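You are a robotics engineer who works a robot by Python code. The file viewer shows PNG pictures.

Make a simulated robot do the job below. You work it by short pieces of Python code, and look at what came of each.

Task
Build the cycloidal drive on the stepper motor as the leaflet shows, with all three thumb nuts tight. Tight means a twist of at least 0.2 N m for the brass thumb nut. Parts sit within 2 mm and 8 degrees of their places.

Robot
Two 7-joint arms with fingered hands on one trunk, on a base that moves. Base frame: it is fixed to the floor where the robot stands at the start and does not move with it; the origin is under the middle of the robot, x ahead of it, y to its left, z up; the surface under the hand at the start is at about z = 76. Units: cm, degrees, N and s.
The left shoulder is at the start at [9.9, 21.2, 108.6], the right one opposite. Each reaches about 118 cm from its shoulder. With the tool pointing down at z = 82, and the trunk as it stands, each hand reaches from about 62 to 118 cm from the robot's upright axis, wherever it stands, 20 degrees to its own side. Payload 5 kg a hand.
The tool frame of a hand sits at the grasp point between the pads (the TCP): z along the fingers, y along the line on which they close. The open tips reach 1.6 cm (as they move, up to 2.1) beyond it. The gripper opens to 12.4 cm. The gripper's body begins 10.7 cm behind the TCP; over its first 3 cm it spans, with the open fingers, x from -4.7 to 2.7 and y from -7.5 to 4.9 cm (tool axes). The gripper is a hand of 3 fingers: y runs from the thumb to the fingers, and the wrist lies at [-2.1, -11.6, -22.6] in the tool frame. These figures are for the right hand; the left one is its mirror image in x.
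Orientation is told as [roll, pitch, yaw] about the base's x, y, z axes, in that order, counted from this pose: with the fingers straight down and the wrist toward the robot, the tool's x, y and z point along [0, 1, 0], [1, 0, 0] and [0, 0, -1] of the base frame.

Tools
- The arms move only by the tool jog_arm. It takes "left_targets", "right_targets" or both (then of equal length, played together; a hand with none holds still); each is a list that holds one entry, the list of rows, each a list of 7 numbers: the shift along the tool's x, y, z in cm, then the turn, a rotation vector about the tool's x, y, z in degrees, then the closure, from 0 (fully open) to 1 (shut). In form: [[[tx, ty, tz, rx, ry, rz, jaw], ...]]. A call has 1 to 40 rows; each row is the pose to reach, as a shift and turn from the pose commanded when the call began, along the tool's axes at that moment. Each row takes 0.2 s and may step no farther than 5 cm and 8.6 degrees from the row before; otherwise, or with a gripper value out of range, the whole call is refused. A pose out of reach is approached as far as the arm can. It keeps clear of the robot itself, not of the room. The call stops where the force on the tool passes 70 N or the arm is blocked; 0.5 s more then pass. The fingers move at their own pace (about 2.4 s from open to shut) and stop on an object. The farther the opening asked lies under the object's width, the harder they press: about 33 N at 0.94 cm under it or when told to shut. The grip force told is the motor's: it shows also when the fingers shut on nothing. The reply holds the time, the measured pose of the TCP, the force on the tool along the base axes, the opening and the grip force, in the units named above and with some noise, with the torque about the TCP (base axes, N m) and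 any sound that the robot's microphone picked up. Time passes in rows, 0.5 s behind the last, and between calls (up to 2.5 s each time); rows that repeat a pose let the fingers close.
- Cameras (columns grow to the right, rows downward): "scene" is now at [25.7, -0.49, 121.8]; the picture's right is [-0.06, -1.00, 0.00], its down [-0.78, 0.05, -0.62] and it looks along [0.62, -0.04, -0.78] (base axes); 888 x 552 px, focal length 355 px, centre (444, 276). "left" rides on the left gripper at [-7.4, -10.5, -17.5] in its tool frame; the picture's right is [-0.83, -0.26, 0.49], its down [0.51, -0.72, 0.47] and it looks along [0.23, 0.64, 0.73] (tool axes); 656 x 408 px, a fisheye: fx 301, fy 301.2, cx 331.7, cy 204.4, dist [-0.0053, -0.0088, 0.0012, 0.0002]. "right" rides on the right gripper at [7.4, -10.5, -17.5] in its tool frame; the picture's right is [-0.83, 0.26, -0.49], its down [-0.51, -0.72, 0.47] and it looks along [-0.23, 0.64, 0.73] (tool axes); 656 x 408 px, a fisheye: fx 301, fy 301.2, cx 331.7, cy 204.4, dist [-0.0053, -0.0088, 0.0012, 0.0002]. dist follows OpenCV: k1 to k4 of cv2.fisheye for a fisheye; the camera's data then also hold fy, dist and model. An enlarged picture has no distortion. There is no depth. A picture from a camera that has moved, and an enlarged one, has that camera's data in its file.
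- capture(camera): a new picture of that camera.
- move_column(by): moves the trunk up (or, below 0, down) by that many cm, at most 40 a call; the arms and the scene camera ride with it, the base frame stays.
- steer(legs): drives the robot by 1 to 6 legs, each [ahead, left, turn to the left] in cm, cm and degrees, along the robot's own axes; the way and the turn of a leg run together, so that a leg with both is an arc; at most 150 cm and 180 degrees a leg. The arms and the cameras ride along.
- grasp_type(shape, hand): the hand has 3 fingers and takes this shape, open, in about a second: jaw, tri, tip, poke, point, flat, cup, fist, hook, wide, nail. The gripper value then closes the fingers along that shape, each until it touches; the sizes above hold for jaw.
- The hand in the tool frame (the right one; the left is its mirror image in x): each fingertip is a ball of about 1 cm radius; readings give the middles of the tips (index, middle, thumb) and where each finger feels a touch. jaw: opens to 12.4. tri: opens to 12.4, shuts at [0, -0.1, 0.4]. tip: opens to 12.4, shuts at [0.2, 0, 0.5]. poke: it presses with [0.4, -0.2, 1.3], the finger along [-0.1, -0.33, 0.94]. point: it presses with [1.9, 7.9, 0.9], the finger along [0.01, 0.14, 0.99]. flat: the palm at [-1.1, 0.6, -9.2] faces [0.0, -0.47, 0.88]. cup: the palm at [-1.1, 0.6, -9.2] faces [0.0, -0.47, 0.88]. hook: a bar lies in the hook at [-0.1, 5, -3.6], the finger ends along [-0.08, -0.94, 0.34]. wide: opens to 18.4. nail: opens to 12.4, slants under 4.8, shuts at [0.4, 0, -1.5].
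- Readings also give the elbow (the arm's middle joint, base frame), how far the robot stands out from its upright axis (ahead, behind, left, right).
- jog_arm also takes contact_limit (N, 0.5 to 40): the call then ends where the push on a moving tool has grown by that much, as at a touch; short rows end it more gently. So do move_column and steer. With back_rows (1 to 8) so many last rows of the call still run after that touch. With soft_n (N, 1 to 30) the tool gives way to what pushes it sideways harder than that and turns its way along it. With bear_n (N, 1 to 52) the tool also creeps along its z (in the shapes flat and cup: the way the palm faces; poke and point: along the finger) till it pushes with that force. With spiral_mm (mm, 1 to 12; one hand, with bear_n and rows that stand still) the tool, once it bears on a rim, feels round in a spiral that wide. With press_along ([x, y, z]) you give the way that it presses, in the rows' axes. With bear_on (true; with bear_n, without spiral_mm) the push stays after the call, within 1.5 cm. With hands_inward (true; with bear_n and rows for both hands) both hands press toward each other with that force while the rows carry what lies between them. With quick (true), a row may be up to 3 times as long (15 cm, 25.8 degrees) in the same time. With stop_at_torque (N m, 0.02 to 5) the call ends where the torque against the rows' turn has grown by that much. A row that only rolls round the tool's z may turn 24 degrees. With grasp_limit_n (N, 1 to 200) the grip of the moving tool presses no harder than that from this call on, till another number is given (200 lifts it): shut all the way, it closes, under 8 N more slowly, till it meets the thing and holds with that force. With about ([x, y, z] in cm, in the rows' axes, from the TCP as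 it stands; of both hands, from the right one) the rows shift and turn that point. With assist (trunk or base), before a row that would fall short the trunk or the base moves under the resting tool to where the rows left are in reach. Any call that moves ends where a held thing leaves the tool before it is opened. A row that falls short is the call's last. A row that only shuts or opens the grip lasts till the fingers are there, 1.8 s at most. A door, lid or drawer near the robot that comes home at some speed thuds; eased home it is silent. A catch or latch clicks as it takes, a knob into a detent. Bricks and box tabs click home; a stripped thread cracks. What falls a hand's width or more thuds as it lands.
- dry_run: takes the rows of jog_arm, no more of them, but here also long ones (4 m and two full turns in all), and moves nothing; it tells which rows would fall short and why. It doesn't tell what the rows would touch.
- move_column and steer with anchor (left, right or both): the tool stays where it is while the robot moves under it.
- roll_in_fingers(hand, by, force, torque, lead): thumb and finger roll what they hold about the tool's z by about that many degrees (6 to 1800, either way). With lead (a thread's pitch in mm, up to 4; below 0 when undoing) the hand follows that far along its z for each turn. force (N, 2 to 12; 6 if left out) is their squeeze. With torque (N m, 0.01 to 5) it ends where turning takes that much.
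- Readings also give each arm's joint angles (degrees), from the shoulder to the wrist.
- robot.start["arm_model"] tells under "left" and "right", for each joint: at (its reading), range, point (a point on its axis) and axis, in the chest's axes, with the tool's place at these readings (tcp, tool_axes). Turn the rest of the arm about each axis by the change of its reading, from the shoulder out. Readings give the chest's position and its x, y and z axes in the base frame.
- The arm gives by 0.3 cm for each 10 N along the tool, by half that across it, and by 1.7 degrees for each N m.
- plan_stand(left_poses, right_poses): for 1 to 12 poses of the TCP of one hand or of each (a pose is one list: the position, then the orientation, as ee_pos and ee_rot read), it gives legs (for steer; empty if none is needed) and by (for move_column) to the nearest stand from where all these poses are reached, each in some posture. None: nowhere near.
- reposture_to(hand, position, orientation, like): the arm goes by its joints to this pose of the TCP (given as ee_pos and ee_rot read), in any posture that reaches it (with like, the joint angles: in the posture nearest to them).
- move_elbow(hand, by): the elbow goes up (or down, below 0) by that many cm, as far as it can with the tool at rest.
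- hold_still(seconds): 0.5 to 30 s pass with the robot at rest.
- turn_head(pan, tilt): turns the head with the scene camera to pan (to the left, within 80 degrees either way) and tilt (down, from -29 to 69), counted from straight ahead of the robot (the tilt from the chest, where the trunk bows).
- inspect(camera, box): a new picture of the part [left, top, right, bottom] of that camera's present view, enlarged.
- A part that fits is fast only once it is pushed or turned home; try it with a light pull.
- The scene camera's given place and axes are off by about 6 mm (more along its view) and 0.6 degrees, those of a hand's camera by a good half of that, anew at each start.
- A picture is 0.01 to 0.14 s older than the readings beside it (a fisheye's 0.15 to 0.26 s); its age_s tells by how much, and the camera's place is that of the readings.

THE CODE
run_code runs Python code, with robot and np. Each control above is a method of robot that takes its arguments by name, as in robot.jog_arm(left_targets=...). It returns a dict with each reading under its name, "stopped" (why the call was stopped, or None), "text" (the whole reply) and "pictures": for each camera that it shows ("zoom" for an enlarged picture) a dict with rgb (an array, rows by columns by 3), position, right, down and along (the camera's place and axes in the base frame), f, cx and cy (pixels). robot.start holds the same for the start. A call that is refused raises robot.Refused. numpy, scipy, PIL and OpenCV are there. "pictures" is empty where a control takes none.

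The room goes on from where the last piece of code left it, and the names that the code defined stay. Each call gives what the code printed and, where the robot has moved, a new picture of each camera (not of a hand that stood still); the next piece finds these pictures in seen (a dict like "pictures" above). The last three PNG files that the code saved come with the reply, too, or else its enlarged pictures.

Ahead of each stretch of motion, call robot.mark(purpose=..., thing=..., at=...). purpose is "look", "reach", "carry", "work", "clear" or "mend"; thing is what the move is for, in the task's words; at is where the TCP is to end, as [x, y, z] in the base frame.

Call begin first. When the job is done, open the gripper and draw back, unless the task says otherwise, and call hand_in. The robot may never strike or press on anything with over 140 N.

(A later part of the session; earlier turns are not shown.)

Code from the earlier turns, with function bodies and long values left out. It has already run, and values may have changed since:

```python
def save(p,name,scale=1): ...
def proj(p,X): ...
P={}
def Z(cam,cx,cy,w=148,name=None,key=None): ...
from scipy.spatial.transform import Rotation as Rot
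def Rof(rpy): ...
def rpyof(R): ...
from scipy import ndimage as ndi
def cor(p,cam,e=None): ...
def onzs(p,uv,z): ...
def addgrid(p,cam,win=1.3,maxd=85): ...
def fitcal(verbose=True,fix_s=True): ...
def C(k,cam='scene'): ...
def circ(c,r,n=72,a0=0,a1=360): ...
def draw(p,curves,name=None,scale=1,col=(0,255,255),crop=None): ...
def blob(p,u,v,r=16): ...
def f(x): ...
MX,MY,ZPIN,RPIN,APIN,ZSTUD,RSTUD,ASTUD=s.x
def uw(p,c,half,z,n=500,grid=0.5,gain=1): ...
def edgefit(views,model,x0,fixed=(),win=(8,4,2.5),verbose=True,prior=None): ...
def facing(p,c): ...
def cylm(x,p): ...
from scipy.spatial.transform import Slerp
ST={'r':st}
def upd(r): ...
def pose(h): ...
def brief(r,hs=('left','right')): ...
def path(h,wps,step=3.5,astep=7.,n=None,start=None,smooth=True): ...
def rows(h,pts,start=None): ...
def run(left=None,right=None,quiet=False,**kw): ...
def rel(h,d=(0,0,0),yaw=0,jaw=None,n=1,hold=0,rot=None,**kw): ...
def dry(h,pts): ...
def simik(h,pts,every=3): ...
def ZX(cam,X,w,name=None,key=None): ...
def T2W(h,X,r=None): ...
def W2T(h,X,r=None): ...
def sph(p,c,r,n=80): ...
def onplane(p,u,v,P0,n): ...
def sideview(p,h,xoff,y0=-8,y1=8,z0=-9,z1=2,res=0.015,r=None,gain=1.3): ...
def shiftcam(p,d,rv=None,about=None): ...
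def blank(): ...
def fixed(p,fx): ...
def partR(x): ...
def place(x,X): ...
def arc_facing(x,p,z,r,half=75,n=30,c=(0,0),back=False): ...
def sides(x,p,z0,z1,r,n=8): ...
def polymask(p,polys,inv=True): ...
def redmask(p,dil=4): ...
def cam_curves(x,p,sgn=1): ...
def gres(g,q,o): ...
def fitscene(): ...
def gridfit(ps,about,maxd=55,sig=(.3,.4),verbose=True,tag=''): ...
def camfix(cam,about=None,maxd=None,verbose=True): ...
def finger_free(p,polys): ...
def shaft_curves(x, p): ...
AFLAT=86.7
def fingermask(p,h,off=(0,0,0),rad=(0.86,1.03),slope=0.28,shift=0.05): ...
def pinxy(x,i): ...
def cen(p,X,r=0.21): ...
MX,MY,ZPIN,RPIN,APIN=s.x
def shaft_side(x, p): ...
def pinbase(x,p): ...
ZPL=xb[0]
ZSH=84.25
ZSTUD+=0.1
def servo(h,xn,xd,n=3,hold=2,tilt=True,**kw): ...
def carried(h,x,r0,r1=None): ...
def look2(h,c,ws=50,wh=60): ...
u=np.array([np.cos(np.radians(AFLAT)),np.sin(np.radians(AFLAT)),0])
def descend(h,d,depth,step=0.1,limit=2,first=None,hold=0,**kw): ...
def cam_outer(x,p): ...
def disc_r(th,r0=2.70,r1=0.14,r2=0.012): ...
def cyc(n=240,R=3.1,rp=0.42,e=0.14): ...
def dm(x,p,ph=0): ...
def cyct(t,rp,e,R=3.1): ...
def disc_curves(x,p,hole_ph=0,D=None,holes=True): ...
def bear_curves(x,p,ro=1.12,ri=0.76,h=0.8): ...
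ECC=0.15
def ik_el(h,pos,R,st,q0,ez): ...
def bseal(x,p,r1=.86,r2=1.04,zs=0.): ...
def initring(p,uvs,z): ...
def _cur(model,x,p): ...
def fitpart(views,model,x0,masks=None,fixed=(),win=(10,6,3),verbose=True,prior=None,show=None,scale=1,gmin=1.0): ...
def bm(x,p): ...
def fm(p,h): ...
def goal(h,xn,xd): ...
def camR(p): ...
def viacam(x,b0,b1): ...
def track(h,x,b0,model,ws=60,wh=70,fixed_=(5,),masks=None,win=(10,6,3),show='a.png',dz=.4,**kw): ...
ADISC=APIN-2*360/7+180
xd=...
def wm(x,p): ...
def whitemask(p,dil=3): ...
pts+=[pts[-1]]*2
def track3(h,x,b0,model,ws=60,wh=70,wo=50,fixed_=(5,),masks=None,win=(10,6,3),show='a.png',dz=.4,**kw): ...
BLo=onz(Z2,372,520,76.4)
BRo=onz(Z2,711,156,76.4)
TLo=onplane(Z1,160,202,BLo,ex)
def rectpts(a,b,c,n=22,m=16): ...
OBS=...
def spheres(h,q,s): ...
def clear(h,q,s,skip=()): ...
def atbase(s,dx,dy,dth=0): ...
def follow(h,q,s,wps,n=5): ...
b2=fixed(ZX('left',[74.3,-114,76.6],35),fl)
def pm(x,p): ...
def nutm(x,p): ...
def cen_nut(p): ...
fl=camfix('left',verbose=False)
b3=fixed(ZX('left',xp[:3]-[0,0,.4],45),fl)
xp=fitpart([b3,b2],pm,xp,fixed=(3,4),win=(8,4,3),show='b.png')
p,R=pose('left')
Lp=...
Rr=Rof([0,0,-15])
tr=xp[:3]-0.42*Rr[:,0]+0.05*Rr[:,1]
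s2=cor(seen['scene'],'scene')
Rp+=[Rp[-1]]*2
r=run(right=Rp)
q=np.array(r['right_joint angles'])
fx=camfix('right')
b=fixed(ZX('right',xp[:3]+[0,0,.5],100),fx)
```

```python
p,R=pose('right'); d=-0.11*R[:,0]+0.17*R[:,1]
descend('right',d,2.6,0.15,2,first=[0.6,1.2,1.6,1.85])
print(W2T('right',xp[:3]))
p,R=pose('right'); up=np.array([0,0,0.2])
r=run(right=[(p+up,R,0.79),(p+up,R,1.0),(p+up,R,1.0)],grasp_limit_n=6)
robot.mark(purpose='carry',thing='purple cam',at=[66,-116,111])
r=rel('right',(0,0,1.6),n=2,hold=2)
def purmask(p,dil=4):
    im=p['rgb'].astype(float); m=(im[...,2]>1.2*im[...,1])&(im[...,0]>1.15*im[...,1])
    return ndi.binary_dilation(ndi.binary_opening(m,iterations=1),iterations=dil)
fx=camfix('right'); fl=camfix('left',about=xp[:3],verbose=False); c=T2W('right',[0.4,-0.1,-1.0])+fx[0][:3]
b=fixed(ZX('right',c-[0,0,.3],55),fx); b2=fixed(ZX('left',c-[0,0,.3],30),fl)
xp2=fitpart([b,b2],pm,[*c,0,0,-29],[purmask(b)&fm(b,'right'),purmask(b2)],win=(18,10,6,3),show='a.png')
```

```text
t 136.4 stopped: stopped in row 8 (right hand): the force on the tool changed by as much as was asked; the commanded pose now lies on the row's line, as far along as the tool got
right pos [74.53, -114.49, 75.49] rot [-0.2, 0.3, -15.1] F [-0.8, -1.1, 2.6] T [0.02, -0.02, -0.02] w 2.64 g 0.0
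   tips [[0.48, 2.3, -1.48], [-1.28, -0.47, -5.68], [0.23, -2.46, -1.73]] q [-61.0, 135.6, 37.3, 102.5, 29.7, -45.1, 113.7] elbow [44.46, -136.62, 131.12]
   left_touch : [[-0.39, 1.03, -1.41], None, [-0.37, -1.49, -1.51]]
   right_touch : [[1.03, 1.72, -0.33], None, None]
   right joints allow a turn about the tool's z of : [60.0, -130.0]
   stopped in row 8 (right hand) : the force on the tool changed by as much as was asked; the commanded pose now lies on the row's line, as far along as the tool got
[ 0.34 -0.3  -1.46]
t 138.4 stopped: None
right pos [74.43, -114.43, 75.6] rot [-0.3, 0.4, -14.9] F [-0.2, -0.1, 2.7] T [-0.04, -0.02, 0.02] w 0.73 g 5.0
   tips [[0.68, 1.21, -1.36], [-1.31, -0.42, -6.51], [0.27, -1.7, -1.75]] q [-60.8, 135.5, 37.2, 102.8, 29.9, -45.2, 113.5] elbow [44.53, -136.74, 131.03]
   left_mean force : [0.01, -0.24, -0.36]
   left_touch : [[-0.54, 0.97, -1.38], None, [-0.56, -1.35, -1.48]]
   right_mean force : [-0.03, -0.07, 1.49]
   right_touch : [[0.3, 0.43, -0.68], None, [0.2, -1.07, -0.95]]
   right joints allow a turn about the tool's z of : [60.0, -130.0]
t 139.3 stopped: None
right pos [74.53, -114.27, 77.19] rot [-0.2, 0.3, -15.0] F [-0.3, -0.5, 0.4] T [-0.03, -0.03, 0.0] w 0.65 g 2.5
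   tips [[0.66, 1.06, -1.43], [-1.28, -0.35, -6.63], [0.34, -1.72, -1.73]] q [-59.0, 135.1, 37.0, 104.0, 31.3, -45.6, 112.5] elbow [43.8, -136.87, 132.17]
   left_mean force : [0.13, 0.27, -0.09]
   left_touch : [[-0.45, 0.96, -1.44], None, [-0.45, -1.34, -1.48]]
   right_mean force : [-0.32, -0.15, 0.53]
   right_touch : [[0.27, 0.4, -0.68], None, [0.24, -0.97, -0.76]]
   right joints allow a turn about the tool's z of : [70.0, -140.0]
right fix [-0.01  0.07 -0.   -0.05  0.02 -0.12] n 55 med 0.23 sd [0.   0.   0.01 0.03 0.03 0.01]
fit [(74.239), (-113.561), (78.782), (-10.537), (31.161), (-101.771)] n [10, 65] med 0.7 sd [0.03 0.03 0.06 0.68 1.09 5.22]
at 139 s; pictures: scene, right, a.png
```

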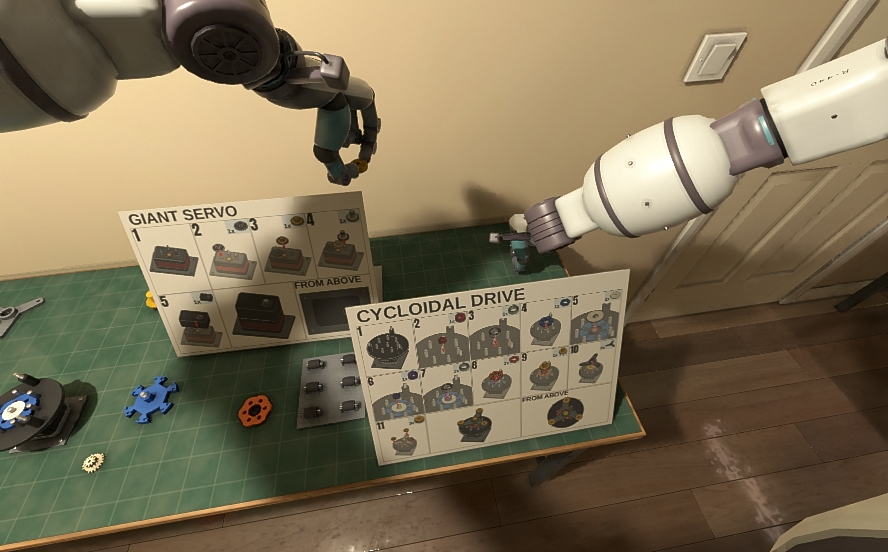

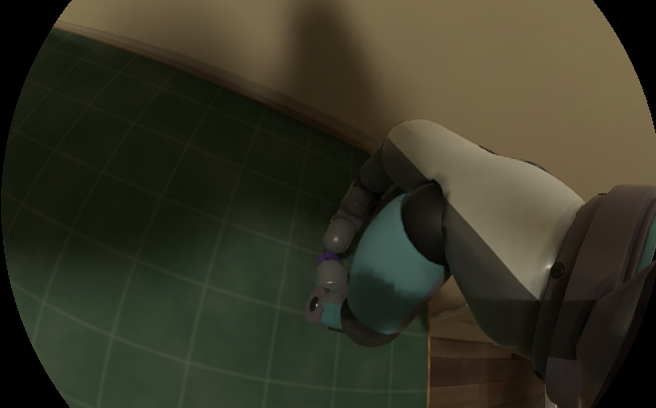

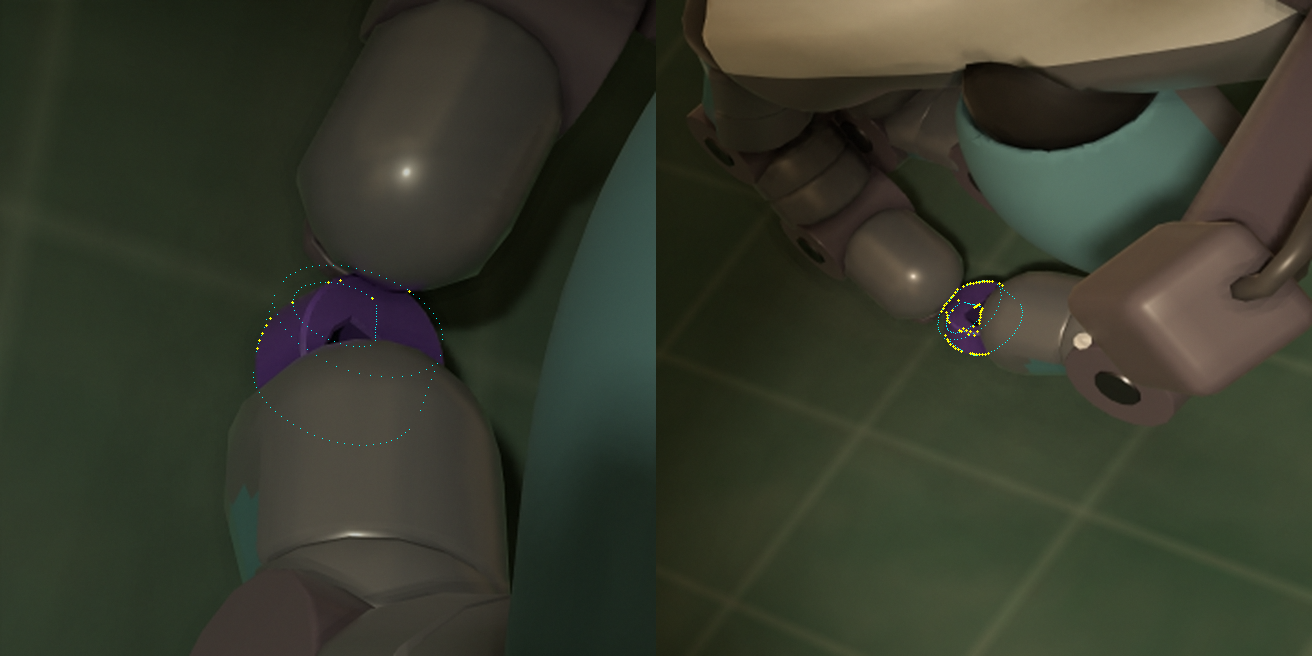

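```python
def br(p,g=2.0): q=dict(p); q['rgb']=np.clip(p['rgb'].astype(float)*g,0,255).astype(np.uint8); return q
b=br(fixed(ZX('right',c-[0,0,.3],40),fx)); b2=br(fixed(ZX('left',c-[0,0,.3],12),fl))
best=None
m1=purmask(b)&fingermask(b,'right',rad=(.8,.97),shift=.05); m2=purmask(b2)&fingermask(b2,'right',rad=(.8,.97),shift=.05)
for dy in (-0.35,-0.2,0):
    for dz in (-1.1,-0.9):
        c0=T2W('right',[0.3,dy,dz])
        x=fitpart([b,b2],pm,[*c0,0,0,-29],[m1,m2],win=(14,8,4),verbose=False,prior=lambda z:np.r_[z[3]/3,z[4]/3,(z[5]+29)/3])
        if best is None or fitpart.inl>best[0]: best=(fitpart.inl,x)
xp2=fitpart([b,b2],pm,best[1],[m1,m2],win=(4,3),show='a.png',scale=1.3); print(W2T('right',xp2[:3]))
```

```text
fit [(74.1), (-113.92), (78.416), (4.316), (-2.401), (-24.259)] n [54, 68] med 0.51 sd [0.02 0.02 0.03 0.34 0.71 1.93]
[ 0.22 -0.51 -1.22]
at 139 s; pictures: a.png
```

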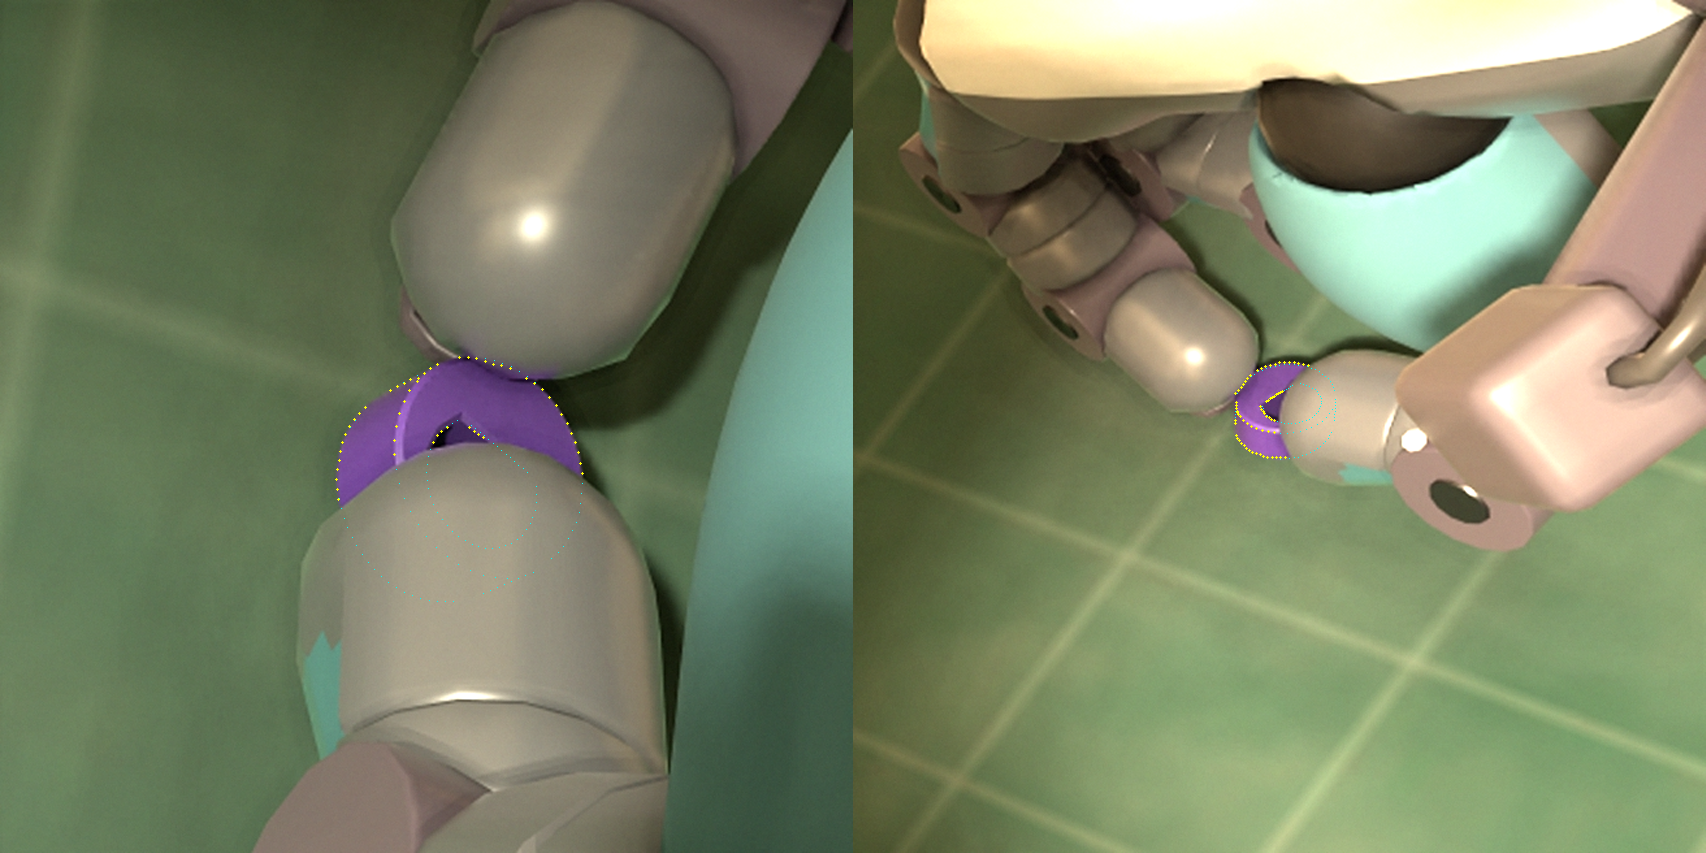

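```python
bP=b; xP=xp2.copy()
p,R=pose('right')
Rp=path('right',[(p+[0,0,3],None),(p+[0,-0.5,20],None),([71,-116,109],[0,0,10]),([63,-114,112],[0,0,45])],step=3.5)
r=run(right=Rp,grasp_limit_n=6)
print(clear('right',np.array(r['right_joint angles']),r))
save(br(Z('right',328,262,45),1.3),'a.png')
```

```text
t 143.0 stopped: None
right pos [62.8, -114.1, 112.06] rot [-0.2, -0.2, 45.1] F [0.0, 0.6, -0.5] T [0.0, 0.03, 0.02] w 0.63 g 3.3
   tips [[0.66, 1.06, -1.43], [-1.31, -0.27, -6.9], [0.32, -1.7, -1.75]] q [-8.8, 110.2, 27.9, 121.5, 107.0, -40.4, -7.4] elbow [20.25, -149.15, 143.43]
   left_touch : [[-0.45, 1.05, -1.4], None, [-0.41, -1.43, -1.42]]
   right_touch : [[0.3, 0.5, -0.73], None, [0.19, -0.98, -0.66]]
   right joints allow a turn about the tool's z of : [160.0, -180.0]
(20.3, 'hand-cyc')
at 143 s; pictures: scene, right, a.png
```

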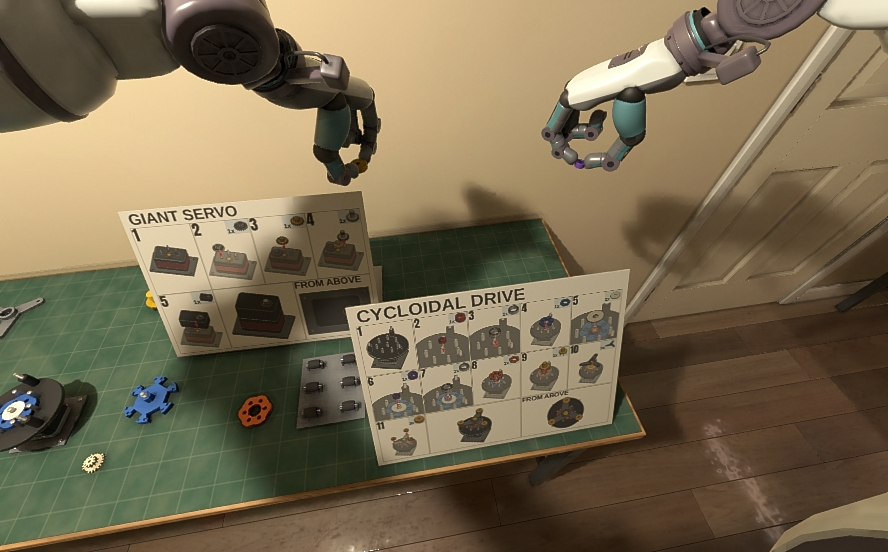

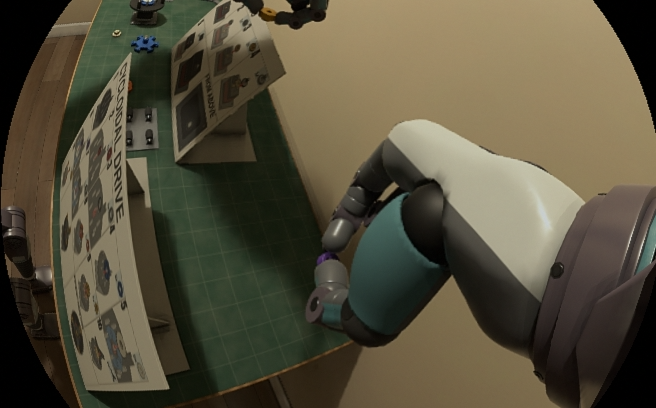

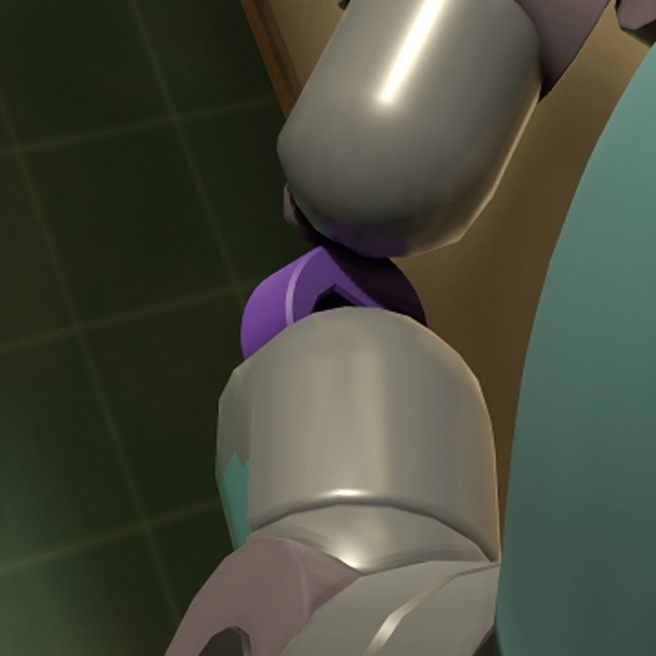

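```python
robot.mark(purpose='carry',thing='purple cam and far thumb nut',at=[59.8,-30.6,92])
r=upd(robot.steer(legs=[[-3,83,0]])); print(r['stopped'],r['robot x, y, heading'])
r=upd(robot.move_column(by=-19.5)); brief(r); print(r['chest position'])
fs=camfix('scene'); fx=camfix('right'); fl=camfix('left')
c=T2W('right',[0.25,-0.35,-1.1])
a=fixed(ZX('scene',c-[0,0,.3],55,'a.png'),fs); b=fixed(ZX('right',c-[0,0,.3],45,'b.png'),fx)
```

```text
None [0.12, 2.42, -0.4]
t 154.0 stopped: None
left pos [65.51, 3.95, 92.76] rot [-0.5, 0.2, -30.1] F [-0.3, 0.6, -0.4] T [-0.01, -0.02, -0.03] w 1.78 g 8.6
   tips [[-0.53, 1.73, -1.5], [1.2, -0.34, -7.06], [-0.27, -2.25, -1.7]] q [105.9, 39.5, -59.7, 125.3, 59.6, -87.8, 46.4] elbow [47.51, 51.43, 98.41]
right pos [59.74, -28.29, 92.68] rot [-0.3, -0.2, 44.8] F [0.6, -0.6, -1.0] T [0.0, 0.03, -0.01] w 0.63 g 3.3
   tips [[0.66, 1.06, -1.43], [-1.29, -0.44, -6.58], [0.32, -1.7, -1.75]] q [12.1, 104.8, 23.8, 126.9, 102.8, -44.5, -4.0] elbow [18.03, -64.63, 121.05]
   left_touch : [[-0.48, 1.12, -1.45], None, [-0.35, -1.37, -1.45]]
   right_touch : [[0.3, 0.42, -0.68], None, [0.23, -1.01, -0.61]]
[8.01, 2.5, 110.98]
scene fix [ 0.02  0.   -0.04  0.01  0.03  0.01] n 283 med 0.09 sd [0.   0.   0.01 0.01 0.01 0.01]
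right fix [ 0.06  0.15 -0.05 -0.04  0.08 -0.18] n 164 med 0.17 sd [0.01 0.01 0.01 0.01 0.01 0.01]
left fix [-0.17  0.05  0.06 -0.03  0.24 -0.07] n 184 med 0.19 sd [0.01 0.   0.01 0.01 0.01 0.01]
at 154 s; pictures: scene, right, left, a.png, b.png
```

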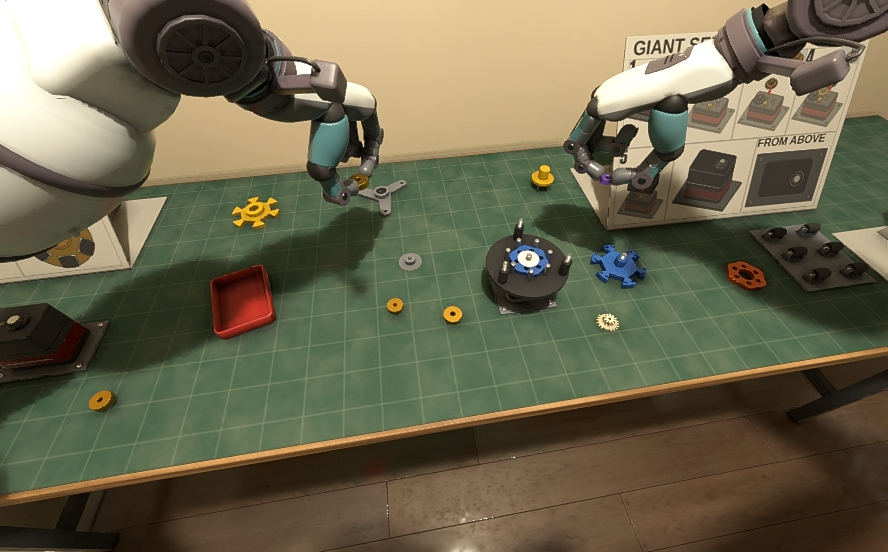

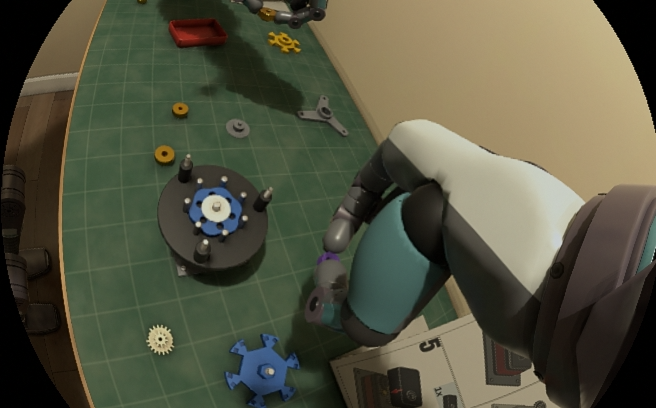

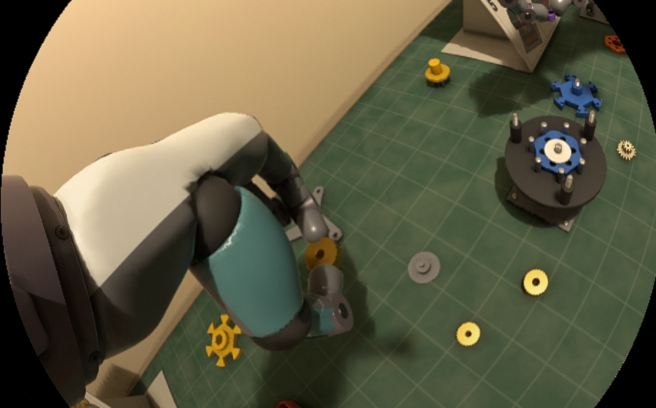

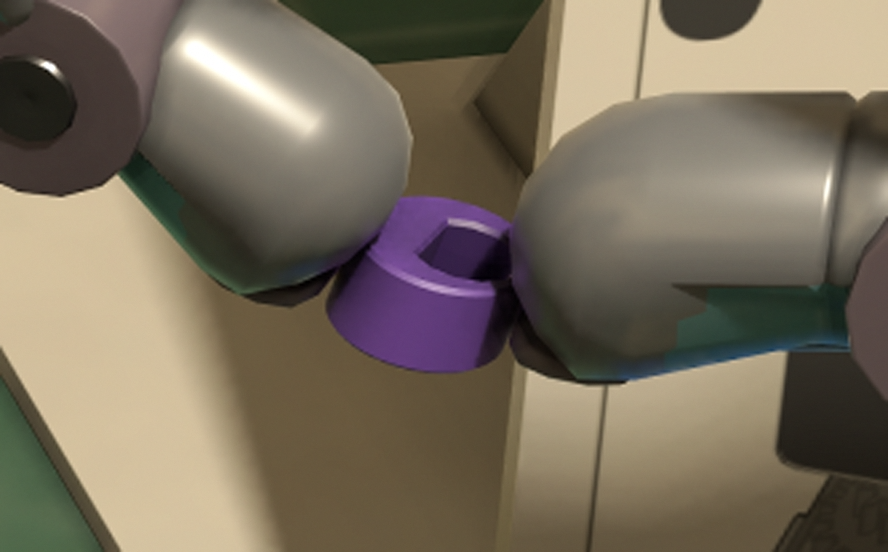

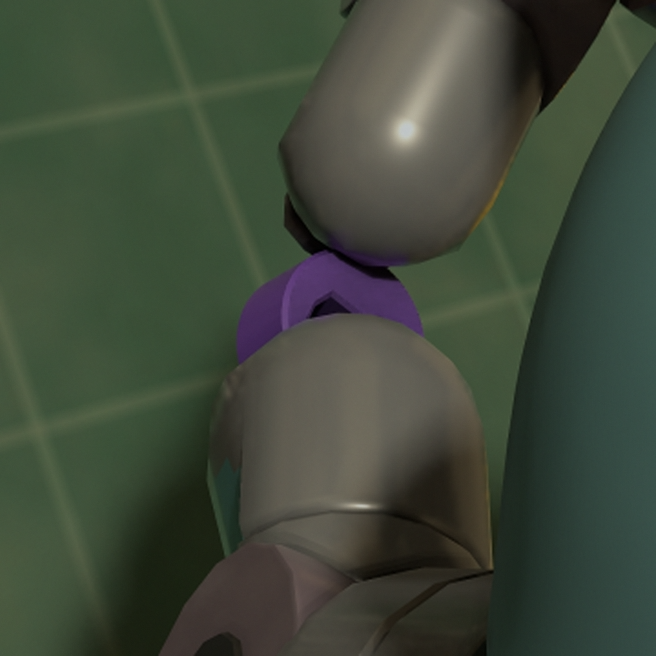

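```python
print(pose('right'),pose('left'))
print(list(P.keys()))
print(xP)
```

```text
(array([ 59.74, -28.29,  92.68]), array([[-0.7 ,  0.71,  0.01],
       [ 0.71,  0.7 , -0.  ],
       [-0.01,  0.  , -1.  ]])) (array([65.51,  3.95, 92.76]), array([[ 0.5 ,  0.87, -0.01],
       [ 0.87, -0.5 , -0.01],
       [-0.01, -0.  , -1.  ]]))
['r_far', 'motorR', 'nutsR', 'motorR6', 'redblueR', 'orangeR', 'hubR', 'spiderR', 'washerR', 'motor1', 'shaft1', 'red1', 'blue1', 'orange1', 'hub1', 'washer1', 'spider1', 'bear1', 'h1', 'h1r', 'h2', 'h2r', 'nutD_r', 'bear2_hi']
[  74.1  -113.92   78.42    4.32   -2.4   -24.26]
at 154 s; pictures: none, as the robot has not moved
```

```python
x0=viacam(xP,bP,b); print(x0, W2T('right',x0[:3]))
ms=[fingermask(p,'right',rad=(.8,.97))&purmask(p) for p in (a,b)]
best=None
rng=np.random.default_rng(0)
for k in range(10):
    xi=x0+np.r_[rng.normal(0,.07,3),rng.normal(0,2,2),rng.normal(0,5)]*(k>0)
    x=fitpart([a,b],pm,xi,ms,verbose=False)
    print(k,x.round(2),fitpart.inl)
    if best is None or fitpart.inl>best[0]: best=(fitpart.inl,x)
x=fitpart([a,b],pm,best[1],ms,win=(4,3),show='a.png',scale=1.1)
print(W2T('right',x[:3]))
```

```text
[ 59.41 -28.37  93.77   4.6    2.07  35.51] [ 0.17 -0.28 -1.09]
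0 [ 59.44 -28.35  93.69   3.48   3.19  36.26] 98
1 [ 59.44 -28.35  93.69   3.58   3.19  36.34] 94
2 [ 59.34 -28.39  93.65   5.67   7.89  41.84] 36
3 [ 59.44 -28.35  93.69   3.47   3.37  36.3 ] 100
4 [ 59.44 -28.35  93.69   3.56   3.23  36.35] 96
5 [ 59.44 -28.35  93.69   3.48   3.39  36.27] 99
6 [ 59.43 -28.35  93.69   3.28   2.92  36.37] 90
7 [ 59.45 -28.34  93.69   2.71   2.89  42.86] 91
8 [ 59.47 -28.33  93.69   4.58   1.61  37.64] 85
9 [ 59.44 -28.35  93.69   3.52   3.33  36.35] 98
fit [(59.437), (-28.353), (93.688), (3.513), (3.336), (36.292)] n [110, 53] med 0.81 sd [0.   0.   0.   0.26 0.33 0.92]
[ 0.16 -0.26 -1.01]
at 154 s; pictures: a.png
```

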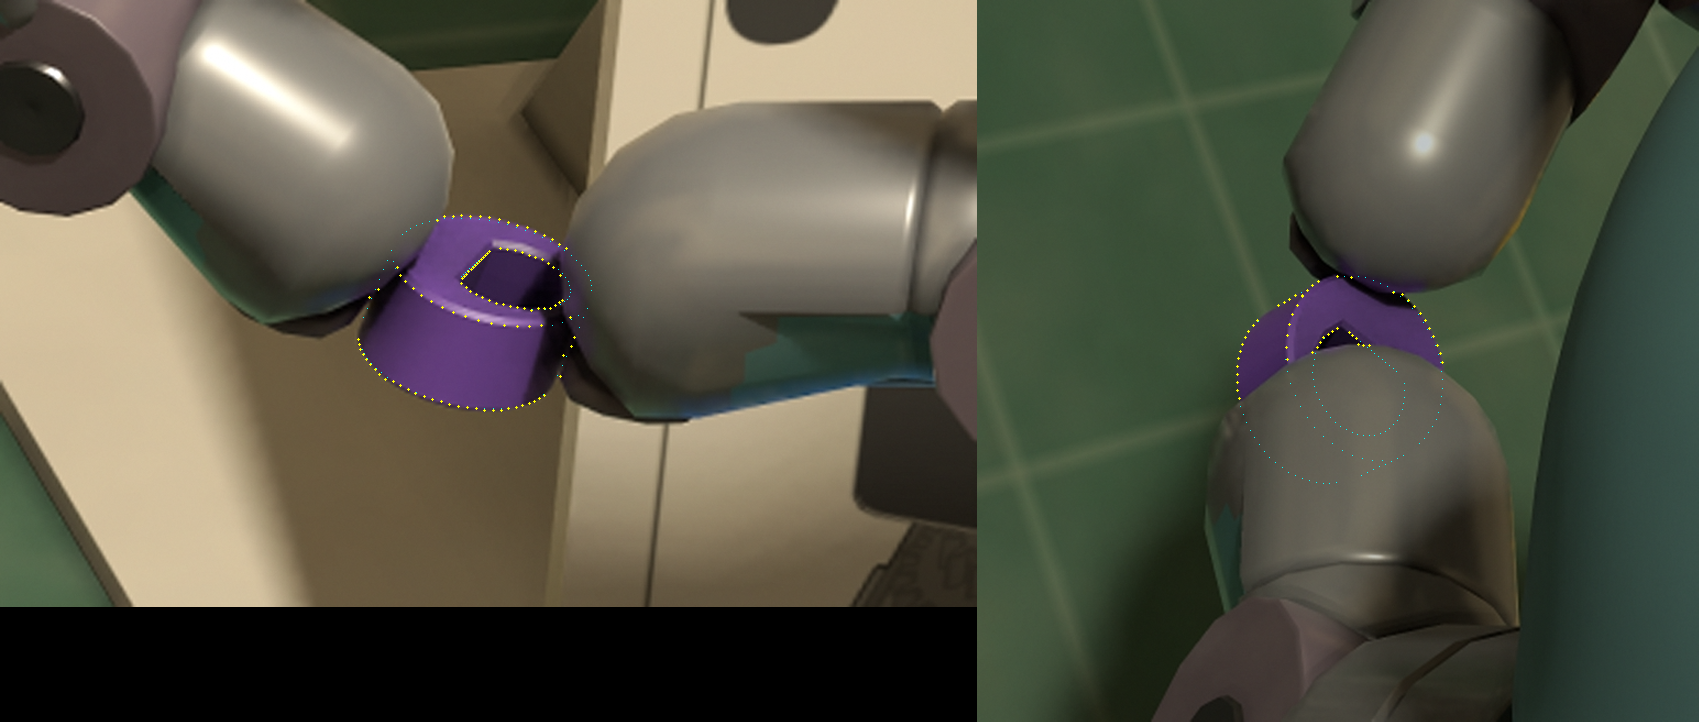

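```python
xP=x.copy(); bP=b; aP=a
s=robot.capture(camera='scene')['pictures']['scene']; save(s,'s.png',1.6)
fs=camfix('scene',verbose=False)
m=fixed(ZX('scene',[MX,MY,83.5],110),fs); save(m,'m.png')
l=robot.capture(camera='left')['pictures']['left']; save(l,'l.png')
print(MX,MY,ZPIN,ZSH,ZPL,APIN,AFLAT,ADISC,ECC,u,RSTUD,ASTUD,ZSTUD)
print(OBS.keys())
brief(ST['r'])
```

```text
56.21698486037105 -18.102354395780516 84.50822883845215 84.25 82.4933649288078 9.491610257487897 86.7 86.63446740034503 0.15 [0.06 1.   0.  ] 5.215357518936321 -3.2379055430733894 86.42150035210584
dict_keys(['cyc', 'servo', 'omni', 'box', 'motor'])
t 154.0 stopped: None
left pos [65.51, 3.95, 92.76] rot [-0.5, 0.2, -30.1] F [-0.3, 0.6, -0.4] T [-0.01, -0.02, -0.03] w 1.78 g 8.6
   tips [[-0.53, 1.73, -1.5], [1.2, -0.34, -7.06], [-0.27, -2.25, -1.7]] q [105.9, 39.5, -59.7, 125.3, 59.6, -87.8, 46.4] elbow [47.51, 51.43, 98.41]
right pos [59.74, -28.29, 92.68] rot [-0.3, -0.2, 44.8] F [0.6, -0.6, -1.0] T [0.0, 0.03, -0.01] w 0.63 g 3.3
   tips [[0.66, 1.06, -1.43], [-1.29, -0.44, -6.58], [0.32, -1.7, -1.75]] q [12.1, 104.8, 23.8, 126.9, 102.8, -44.5, -4.0] elbow [18.03, -64.63, 121.05]
   left_touch : [[-0.48, 1.12, -1.45], None, [-0.35, -1.37, -1.45]]
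   right_touch : [[0.3, 0.42, -0.68], None, [0.23, -1.01, -0.61]]
at 154 s; pictures: s.png, m.png, l.png
```

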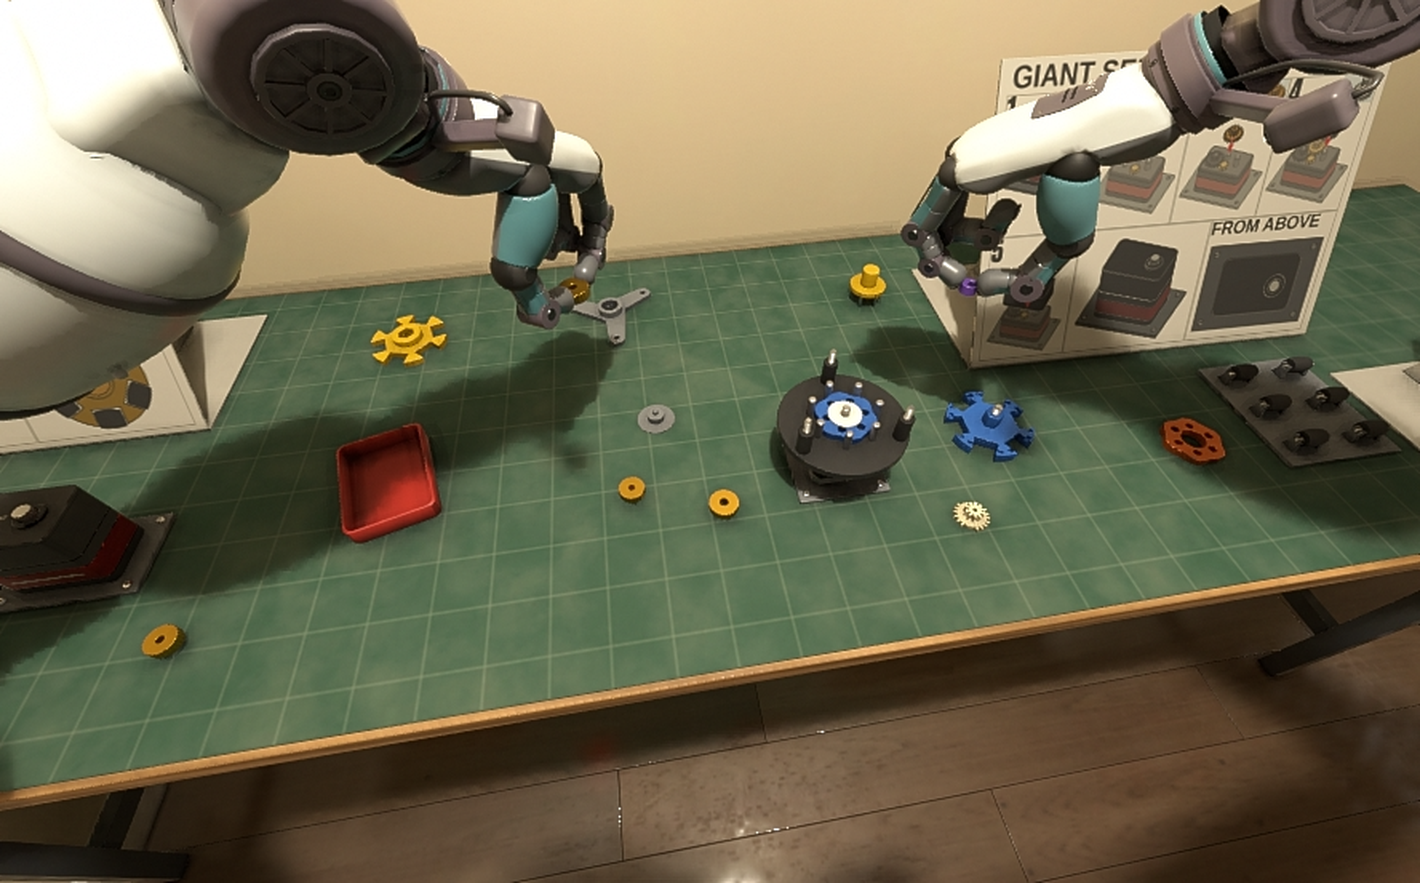

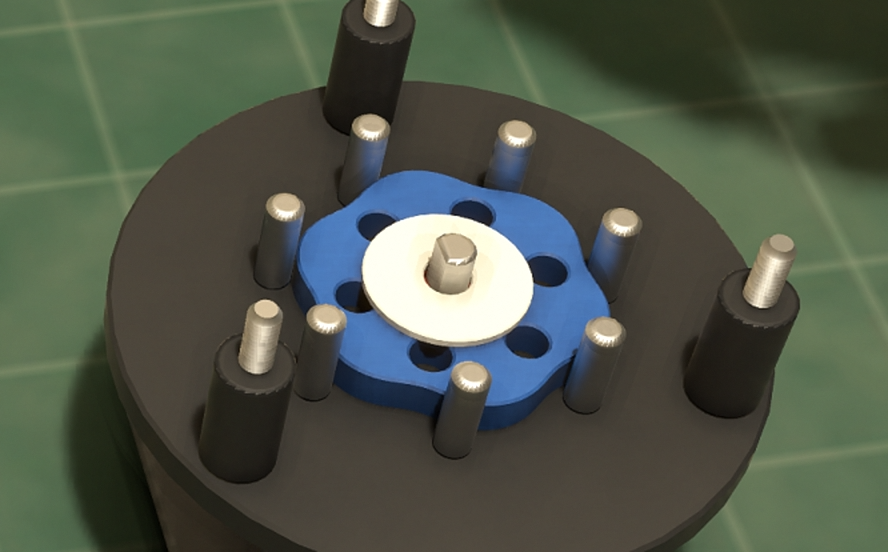

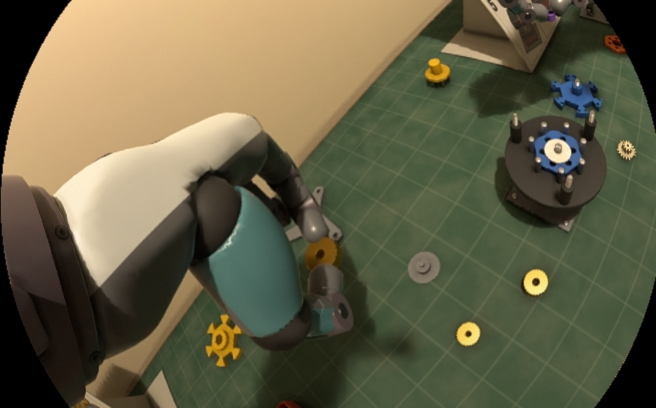

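```python
def motor_curves():
    cs=[circ([MX+3.1*np.cos(np.radians(APIN+360/7*k)),MY+3.1*np.sin(np.radians(APIN+360/7*k)),ZPIN],.24,20) for k in range(7)]
    cs+=[circ([MX+RSTUD*np.cos(np.radians(ASTUD+120*k)),MY+RSTUD*np.sin(np.radians(ASTUD+120*k)),ZSTUD],.2,20) for k in range(3)]
    cs+=[circ([MX,MY,ZSH],.3,30)]
    return cs
fl=camfix('left',verbose=True)
ml=fixed(ZX('left',[MX,MY,83.5],90),fl)
save(np.hstack([draw(m,motor_curves()),np.pad(draw(ml,motor_curves()),((0,552-408),(0,0),(0,0)))]),'a.png')
xd=np.r_[np.array([MX,MY,ZSH+.8+1.0])+ECC*u,0,0,AFLAT]
p2,R2=goal('right',xP,xd); print(p2,rpyof(R2))
p0,R0_h=pose('right')
pts=path('right',[((p0+p2)/2+[0,0,1.5],Slerp([0,1],Rot.from_matrix(np.array([R0_h,R2])))(.65).as_matrix()),(p2,R2)])
q=simik('right',pts); print(len(pts),clear('right',q,ST['r']))
dry('right',pts)
```

```text
left fix [-0.17  0.05  0.06 -0.03  0.24 -0.07] n 184 med 0.2 sd [0.01 0.   0.01 0.01 0.01 0.01]
Traceback (most recent call last):
  File "code100", line 8, in <module>
    save(np.hstack([draw(m,motor_curves()),np.pad(draw(ml,motor_curves()),((0,552-408),(0,0),(0,0)))]),'a.png')
         ~~~~~~~~~^^^^^^^^^^^^^^^^^^^^^^^^^^^^^^^^^^^^^^^^^^^^^^^^^^^^^^^^^^^^^^^^^^^^^^^^^^^^^^^^^^^^
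ValueError: all the input array dimensions except for the concatenation axis must match exactly, but along dimension 0, the array at index 0 has size 552 and the array at index 1 has size 800
at 154 s; pictures: 879_zoom.png, 880_zoom.png, 882_zoom.png
```

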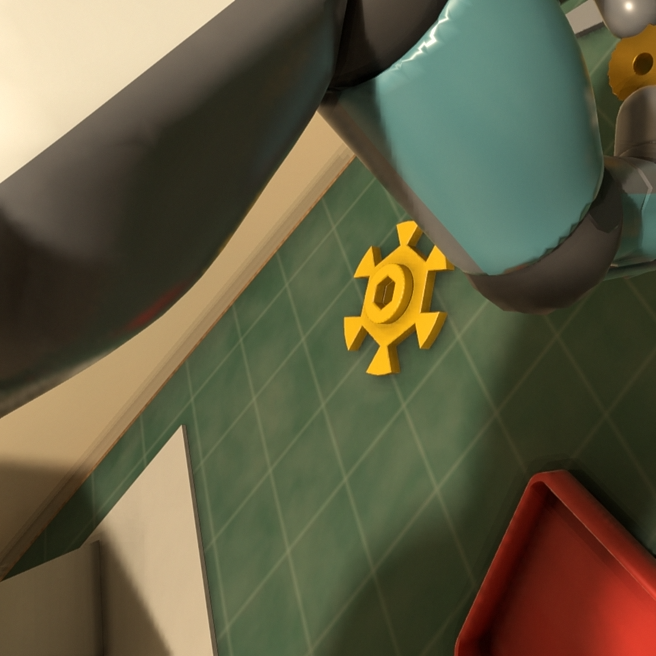

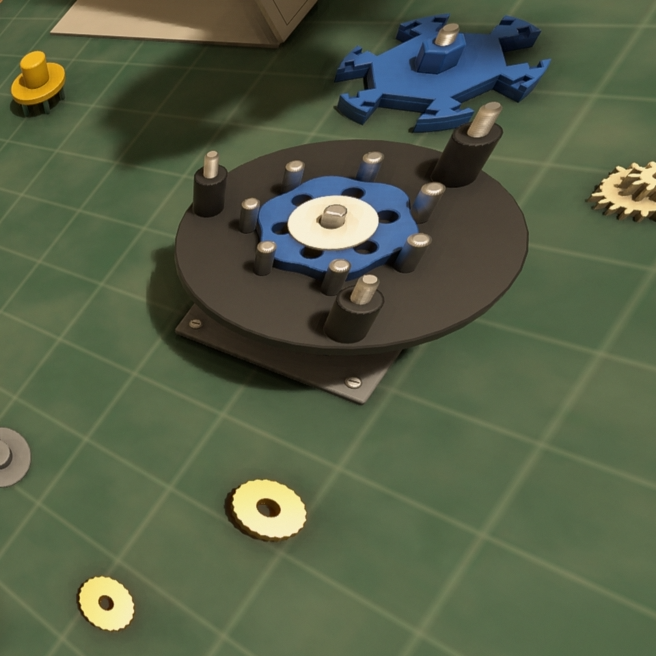

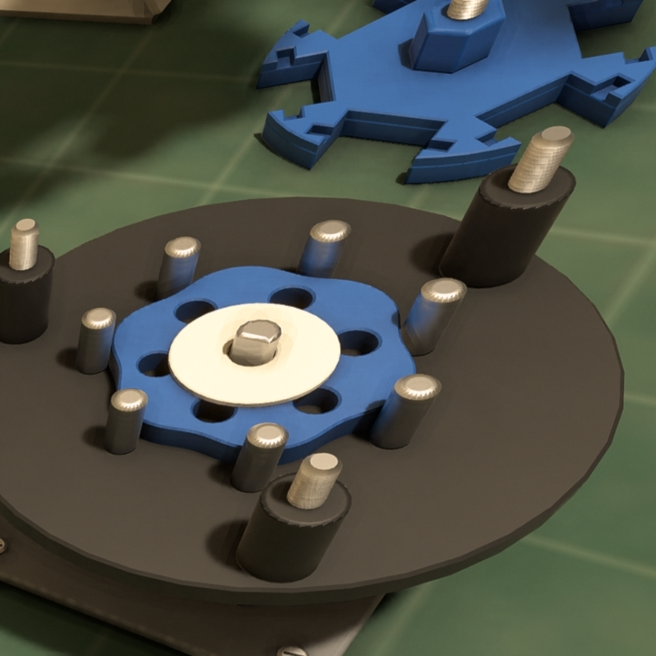

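```python
def hst(ims,name='a.png'):
    ims=[i['rgb'] if isinstance(i,dict) else i for i in ims]
    H=max(i.shape[0] for i in ims); save(np.hstack([np.pad(i,((0,H-i.shape[0]),(0,0),(0,0))) for i in ims]),name)
hst([draw(m,motor_curves(),col=(255,0,255)),draw(ml,motor_curves(),col=(255,0,255))])
xd=np.r_[np.array([MX,MY,ZSH+.8+0.8])+ECC*u,0,0,AFLAT]
p2,R2=goal('right',xP,xd); print(p2,rpyof(R2))
p0,R0_h=pose('right')
pts=path('right',[((p0+p2)/2+[0,0,1.5],Slerp([0,1],Rot.from_matrix(np.array([R0_h,R2])))(.65).as_matrix()),(p2,R2)])
q=simik('right',pts); print(len(pts),clear('right',q,ST['r']))
dry('right',pts)
```

```text
[ 56.45 -17.67  84.86] [-5.14 -0.09 95.22]
0 [ 59.57 -27.75  92.44] [ 10. 105.  25. 127. 105. -44.  -8.] 0.0 elbow [ 18.37 -64.44 121.24]
3 [ 58.58 -24.53  90.97] [  1. 108.  32. 125. 118. -44. -34.] 0.0 elbow [ 21.57 -63.52 121.98]
6 [ 57.13 -19.87  87.1 ] [-11. 114.  39. 125. 127. -43. -56.] 0.0 elbow [ 27.04 -61.49 122.63]
8 [ 56.45 -17.67  84.86] [-16. 117.  41. 125. 128. -42. -63.] 0.0 elbow [ 29.82 -60.26 122.6 ]
9 (4.6, 'hand-motor')
every row is in reach
right fingertips at the last pose, as now bent (base frame): [[55.7, -16.7, 86.1], [57.3, -18.1, 91.4], [56.2, -19.5, 86.4]]
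at 154 s; pictures: scene, a.png
```

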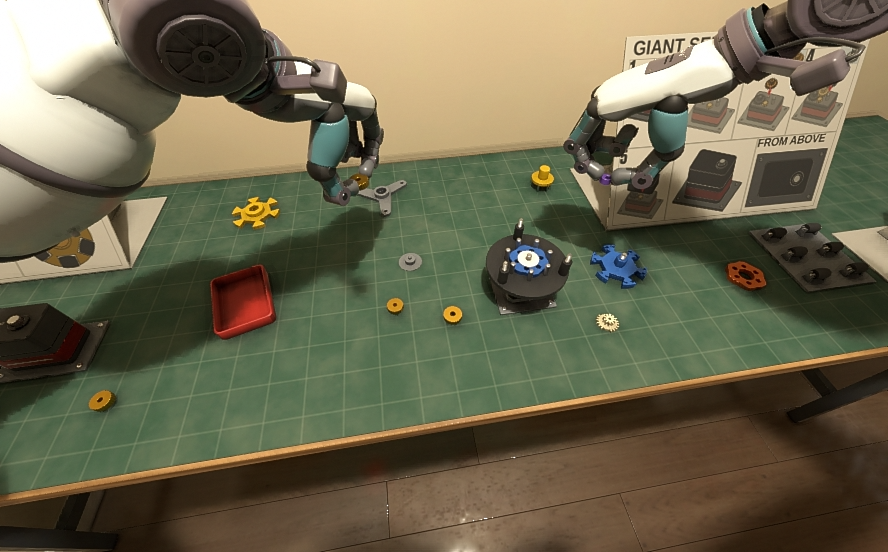

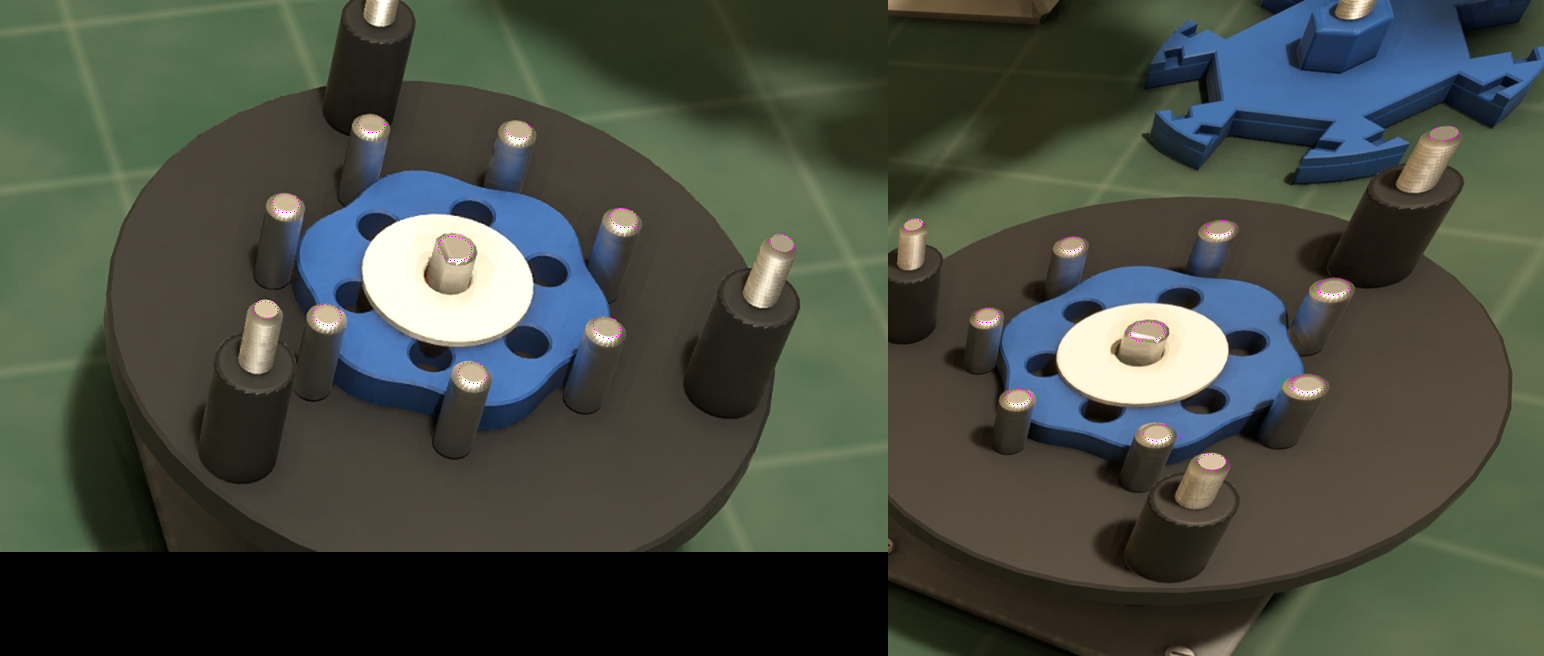

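```python
robot.mark(purpose='carry',thing='purple cam',at=list(map(float,p2)))
pts+=[pts[-1]]*2
r=run(right=pts)
x,a,b=track3('right',xP,bP,pm,ws=50,wh=60,wo=45,fixed_=(),masks=purmask)
print('err',x-xd)
```

```text
t 156.6 stopped: None
right pos [56.62, -17.77, 84.6] rot [-5.0, -0.4, 95.2] F [0.8, -0.1, 0.1] T [0.01, 0.0, 0.01] w 0.59 g 3.0
   tips [[0.66, 1.06, -1.43], [-1.29, -0.44, -6.58], [0.2, -1.66, -1.75]] q [-15.8, 117.1, 40.3, 124.5, 128.5, -41.7, -63.1] elbow [30.13, -60.55, 122.62]
   left_mean force : [0.17, -0.21, -0.37]
   left_touch : [[-0.55, 1.1, -1.48], None, [-0.41, -1.42, -1.49]]
   right_mean force : [0.36, -0.29, -0.16]
   right_touch : [[0.06, 0.4, -0.63], None, [0.24, -1.0, -0.71]]
   right joints allow a turn about the tool's z of : [30.0, -160.0]
fit [(56.32), (-18.033), (85.562), (-1.736), (-1.124), (90.007)] n [64, 35, 1] med 0.57 sd [0.   0.   0.01 0.63 0.33 1.61]
err [ 0.09 -0.08 -0.29 -1.74 -1.12  3.31]
at 157 s; pictures: scene, right, a.png
```

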